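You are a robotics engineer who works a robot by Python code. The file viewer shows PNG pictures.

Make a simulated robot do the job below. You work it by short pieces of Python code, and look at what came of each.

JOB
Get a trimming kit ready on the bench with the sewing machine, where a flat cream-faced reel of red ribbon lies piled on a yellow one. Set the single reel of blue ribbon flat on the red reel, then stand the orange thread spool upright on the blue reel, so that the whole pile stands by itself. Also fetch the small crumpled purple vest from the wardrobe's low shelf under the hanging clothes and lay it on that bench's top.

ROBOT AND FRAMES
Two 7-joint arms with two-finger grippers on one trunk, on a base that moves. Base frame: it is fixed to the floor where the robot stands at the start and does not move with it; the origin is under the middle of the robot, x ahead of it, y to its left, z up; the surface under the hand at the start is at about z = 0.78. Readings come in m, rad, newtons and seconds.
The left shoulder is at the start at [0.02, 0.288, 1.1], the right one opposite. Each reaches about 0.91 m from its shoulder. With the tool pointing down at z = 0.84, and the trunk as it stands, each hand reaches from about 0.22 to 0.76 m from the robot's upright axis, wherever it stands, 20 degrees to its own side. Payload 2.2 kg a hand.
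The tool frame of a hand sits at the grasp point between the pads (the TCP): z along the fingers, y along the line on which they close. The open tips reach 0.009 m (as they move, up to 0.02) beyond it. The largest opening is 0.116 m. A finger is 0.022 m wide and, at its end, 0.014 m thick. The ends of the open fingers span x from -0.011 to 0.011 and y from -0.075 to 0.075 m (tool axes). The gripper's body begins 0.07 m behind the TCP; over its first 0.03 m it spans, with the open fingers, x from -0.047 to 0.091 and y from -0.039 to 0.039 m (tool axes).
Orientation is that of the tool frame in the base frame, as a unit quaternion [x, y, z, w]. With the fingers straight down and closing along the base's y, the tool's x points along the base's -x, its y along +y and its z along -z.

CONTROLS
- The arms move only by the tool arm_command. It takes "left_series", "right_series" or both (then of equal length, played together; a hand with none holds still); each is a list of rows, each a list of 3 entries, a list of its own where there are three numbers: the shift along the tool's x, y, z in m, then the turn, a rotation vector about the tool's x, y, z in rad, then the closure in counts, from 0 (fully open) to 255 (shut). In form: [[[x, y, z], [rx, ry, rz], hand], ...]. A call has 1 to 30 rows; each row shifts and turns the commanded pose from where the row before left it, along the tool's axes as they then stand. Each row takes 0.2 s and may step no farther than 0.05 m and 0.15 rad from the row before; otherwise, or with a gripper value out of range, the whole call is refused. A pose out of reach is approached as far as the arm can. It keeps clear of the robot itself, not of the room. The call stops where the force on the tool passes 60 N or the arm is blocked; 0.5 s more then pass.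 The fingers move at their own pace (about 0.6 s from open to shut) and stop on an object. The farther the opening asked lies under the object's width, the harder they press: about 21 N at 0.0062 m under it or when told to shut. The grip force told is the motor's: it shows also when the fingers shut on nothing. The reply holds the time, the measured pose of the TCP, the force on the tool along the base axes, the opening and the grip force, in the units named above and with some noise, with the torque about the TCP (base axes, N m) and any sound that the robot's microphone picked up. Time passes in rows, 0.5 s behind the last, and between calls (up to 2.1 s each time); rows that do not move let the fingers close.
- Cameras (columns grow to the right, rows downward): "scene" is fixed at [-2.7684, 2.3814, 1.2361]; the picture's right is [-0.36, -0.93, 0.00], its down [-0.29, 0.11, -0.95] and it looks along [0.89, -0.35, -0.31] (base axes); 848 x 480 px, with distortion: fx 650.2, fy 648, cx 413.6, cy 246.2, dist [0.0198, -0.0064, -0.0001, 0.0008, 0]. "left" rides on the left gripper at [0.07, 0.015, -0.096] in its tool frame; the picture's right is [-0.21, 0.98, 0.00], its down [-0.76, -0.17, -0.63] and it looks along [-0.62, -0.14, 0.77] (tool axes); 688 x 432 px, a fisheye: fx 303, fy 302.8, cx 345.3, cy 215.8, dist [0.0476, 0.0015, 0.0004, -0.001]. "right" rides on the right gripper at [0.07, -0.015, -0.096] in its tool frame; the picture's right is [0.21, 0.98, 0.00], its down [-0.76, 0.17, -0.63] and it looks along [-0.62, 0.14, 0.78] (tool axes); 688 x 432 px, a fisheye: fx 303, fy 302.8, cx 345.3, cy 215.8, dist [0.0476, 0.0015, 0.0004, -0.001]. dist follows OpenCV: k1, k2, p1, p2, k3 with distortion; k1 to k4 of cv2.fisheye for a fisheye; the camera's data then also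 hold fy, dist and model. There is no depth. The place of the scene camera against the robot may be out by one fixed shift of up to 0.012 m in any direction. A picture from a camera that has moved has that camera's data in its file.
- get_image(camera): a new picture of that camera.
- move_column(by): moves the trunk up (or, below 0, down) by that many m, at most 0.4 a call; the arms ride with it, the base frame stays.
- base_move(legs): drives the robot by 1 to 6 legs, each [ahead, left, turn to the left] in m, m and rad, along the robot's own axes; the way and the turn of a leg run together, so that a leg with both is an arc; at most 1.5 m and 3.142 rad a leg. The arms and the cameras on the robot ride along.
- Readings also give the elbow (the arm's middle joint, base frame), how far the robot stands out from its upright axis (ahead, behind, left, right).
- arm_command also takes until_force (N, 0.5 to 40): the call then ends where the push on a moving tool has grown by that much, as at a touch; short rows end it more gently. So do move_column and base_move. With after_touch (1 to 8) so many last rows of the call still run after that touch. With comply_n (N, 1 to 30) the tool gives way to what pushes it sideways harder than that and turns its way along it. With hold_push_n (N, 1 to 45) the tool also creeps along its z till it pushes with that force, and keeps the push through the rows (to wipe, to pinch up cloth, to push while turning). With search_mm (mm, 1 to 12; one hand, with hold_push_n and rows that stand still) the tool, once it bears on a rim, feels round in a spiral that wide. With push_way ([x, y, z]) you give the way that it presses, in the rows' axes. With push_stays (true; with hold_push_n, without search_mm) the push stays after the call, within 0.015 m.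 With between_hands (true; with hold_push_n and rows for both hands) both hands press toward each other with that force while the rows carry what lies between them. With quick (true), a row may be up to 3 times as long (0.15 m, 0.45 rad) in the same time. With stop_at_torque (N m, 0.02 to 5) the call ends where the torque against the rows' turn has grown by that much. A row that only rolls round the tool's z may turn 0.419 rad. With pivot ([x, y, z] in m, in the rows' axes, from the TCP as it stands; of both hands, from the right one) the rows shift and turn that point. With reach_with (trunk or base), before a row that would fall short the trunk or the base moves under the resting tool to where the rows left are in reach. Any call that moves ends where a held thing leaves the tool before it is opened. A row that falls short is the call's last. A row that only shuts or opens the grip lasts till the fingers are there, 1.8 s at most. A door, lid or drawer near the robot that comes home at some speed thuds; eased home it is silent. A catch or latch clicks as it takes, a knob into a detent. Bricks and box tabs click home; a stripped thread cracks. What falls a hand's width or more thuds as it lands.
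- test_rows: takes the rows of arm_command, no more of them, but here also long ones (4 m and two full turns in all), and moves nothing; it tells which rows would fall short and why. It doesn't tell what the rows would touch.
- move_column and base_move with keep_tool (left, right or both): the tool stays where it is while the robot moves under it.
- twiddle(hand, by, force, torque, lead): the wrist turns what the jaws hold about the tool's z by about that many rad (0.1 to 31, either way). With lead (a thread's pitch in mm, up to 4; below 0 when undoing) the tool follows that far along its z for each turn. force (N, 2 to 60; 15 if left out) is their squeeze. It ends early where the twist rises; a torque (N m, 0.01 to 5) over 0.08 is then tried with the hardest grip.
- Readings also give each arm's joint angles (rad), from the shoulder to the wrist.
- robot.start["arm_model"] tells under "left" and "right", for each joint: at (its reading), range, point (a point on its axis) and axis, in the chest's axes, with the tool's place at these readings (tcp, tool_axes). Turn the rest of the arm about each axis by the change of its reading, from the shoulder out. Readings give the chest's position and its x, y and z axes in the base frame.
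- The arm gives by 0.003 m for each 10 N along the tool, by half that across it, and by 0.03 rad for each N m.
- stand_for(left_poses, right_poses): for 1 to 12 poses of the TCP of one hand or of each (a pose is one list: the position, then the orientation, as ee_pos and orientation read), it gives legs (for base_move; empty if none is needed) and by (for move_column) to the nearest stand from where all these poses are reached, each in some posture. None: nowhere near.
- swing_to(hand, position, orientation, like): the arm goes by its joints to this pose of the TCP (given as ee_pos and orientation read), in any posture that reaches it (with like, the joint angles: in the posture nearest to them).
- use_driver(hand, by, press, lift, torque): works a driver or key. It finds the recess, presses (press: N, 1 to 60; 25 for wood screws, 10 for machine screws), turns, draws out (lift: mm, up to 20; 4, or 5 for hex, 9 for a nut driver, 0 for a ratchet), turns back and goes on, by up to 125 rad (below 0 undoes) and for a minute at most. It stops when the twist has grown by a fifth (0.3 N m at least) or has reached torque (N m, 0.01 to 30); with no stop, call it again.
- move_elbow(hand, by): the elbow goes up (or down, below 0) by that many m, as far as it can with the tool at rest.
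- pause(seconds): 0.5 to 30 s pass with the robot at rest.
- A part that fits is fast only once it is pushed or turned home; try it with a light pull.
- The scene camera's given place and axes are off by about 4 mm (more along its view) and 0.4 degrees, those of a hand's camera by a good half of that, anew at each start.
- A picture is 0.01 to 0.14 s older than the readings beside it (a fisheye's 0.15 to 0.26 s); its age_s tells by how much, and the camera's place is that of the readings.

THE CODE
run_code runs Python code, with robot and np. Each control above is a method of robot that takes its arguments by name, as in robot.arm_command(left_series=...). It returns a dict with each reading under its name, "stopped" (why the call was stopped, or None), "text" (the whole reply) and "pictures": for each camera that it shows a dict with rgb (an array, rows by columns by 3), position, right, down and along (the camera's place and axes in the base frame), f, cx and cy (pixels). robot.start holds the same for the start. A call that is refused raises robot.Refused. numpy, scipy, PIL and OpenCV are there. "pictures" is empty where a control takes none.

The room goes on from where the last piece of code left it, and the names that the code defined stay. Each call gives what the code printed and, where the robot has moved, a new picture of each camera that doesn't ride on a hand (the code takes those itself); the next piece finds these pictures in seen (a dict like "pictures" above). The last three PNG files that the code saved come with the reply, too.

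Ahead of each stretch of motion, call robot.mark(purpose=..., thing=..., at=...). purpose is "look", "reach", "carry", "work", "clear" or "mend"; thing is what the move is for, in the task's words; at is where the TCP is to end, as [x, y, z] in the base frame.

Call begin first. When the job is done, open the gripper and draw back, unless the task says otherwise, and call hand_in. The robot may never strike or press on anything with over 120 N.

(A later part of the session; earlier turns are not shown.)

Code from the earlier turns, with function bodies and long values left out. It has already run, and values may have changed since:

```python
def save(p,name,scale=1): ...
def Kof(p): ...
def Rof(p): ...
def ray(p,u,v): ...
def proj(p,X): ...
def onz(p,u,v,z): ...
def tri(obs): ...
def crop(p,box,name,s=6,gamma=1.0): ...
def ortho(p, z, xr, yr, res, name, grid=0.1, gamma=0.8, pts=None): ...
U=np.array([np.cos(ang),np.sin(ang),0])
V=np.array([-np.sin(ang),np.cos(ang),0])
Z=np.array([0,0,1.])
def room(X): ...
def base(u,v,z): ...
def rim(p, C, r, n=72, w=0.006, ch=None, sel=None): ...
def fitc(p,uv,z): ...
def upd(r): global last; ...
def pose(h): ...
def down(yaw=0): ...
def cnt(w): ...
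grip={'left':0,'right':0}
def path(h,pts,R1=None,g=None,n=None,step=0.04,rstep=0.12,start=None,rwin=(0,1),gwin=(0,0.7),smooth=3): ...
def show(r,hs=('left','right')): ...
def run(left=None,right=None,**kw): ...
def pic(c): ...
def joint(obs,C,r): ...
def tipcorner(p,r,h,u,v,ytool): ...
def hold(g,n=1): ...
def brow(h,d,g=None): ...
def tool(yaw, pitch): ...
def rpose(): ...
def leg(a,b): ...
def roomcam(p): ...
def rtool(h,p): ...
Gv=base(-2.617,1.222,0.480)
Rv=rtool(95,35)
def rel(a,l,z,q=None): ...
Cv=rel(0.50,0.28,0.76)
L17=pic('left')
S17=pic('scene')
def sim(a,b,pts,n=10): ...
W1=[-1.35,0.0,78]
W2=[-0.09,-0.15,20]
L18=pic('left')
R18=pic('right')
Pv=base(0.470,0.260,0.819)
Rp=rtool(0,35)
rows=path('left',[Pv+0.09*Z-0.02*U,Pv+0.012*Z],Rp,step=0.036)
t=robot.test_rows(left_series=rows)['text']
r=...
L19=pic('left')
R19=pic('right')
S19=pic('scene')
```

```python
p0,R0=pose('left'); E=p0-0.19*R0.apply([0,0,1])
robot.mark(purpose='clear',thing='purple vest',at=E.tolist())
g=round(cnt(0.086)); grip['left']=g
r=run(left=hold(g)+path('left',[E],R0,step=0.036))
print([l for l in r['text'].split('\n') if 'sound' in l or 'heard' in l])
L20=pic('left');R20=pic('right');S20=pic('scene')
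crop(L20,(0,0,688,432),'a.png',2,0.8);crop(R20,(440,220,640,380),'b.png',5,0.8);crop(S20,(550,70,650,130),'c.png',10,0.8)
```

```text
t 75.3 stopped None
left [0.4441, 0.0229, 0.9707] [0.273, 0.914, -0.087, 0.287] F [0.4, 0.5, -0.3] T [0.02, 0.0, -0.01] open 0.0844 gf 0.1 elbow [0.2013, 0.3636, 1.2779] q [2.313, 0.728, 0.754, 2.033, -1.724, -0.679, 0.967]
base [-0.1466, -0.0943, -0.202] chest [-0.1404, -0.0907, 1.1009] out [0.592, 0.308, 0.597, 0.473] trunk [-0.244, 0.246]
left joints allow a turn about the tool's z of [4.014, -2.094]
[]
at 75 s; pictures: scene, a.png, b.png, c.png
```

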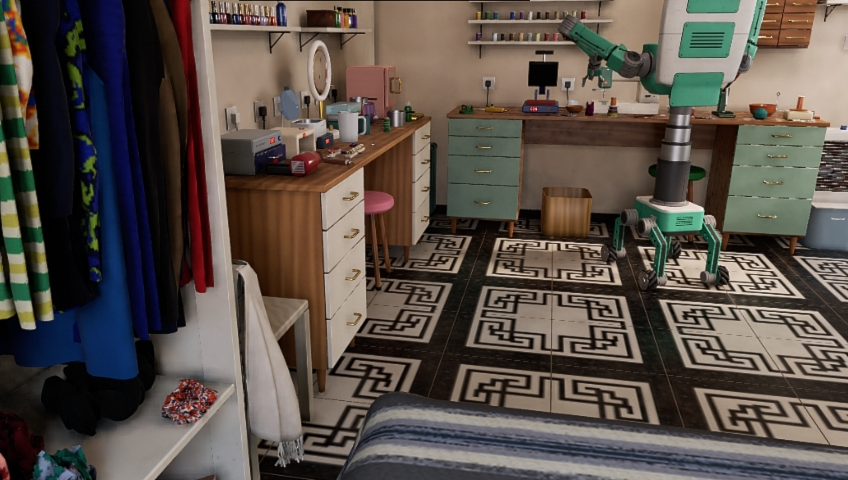

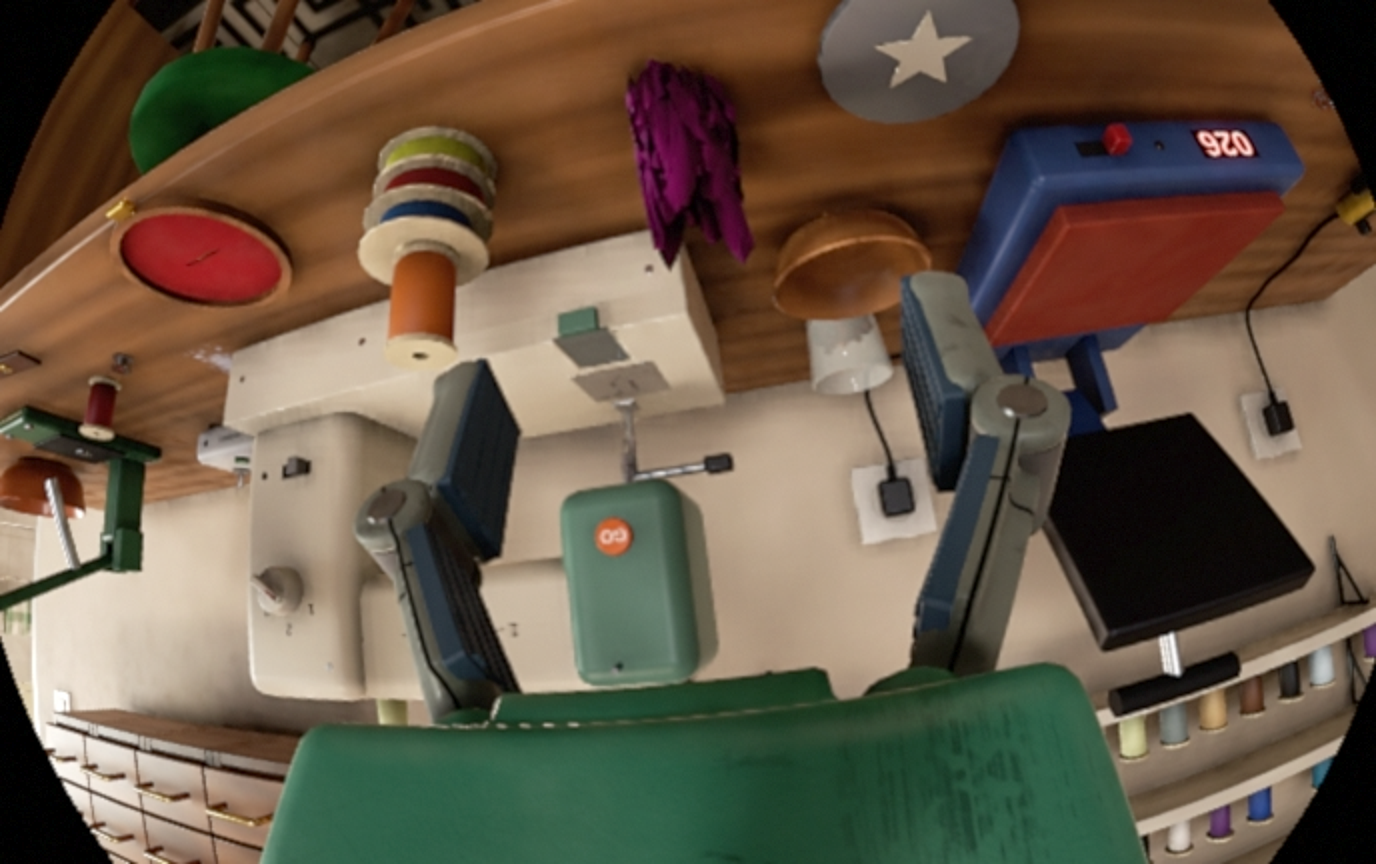

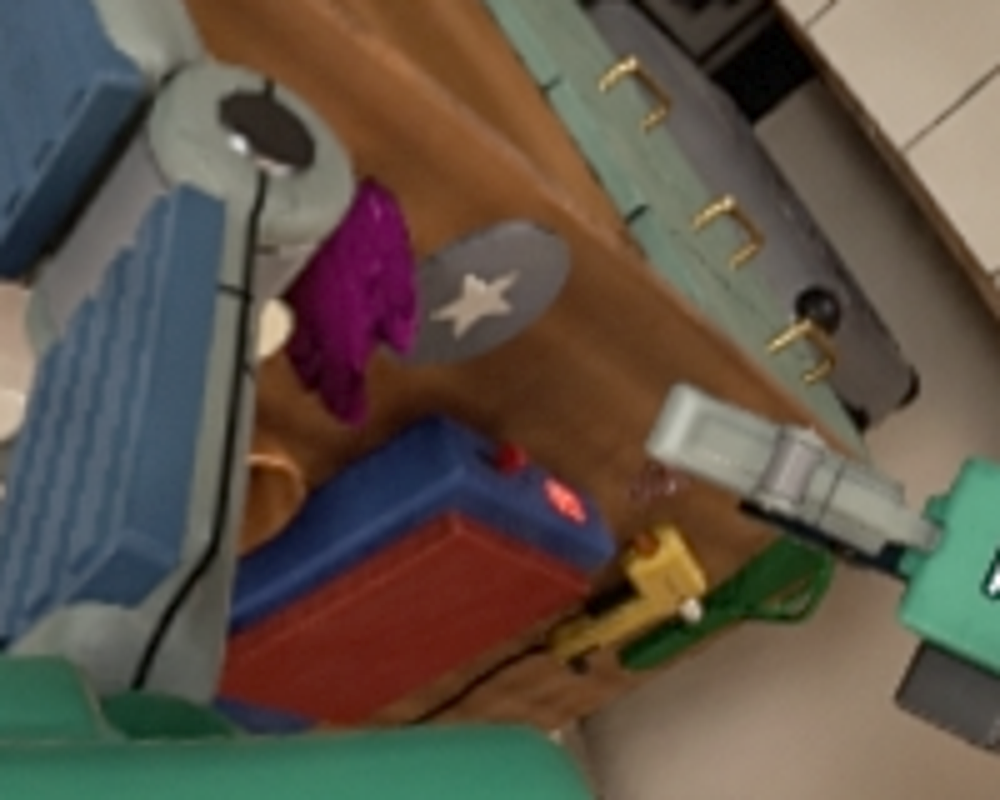

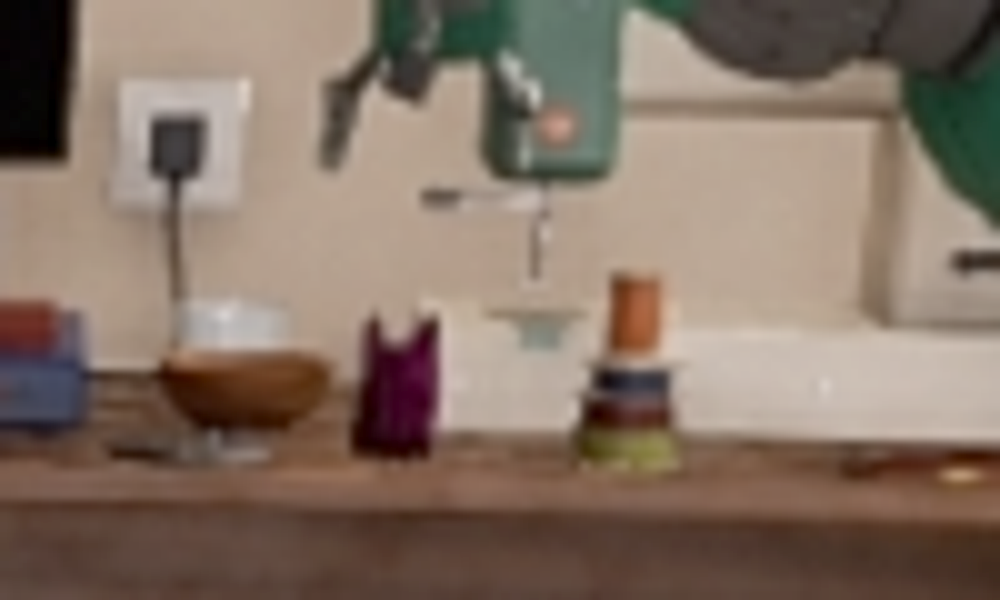

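Request:
hand_in()

```text
Handed in.
```

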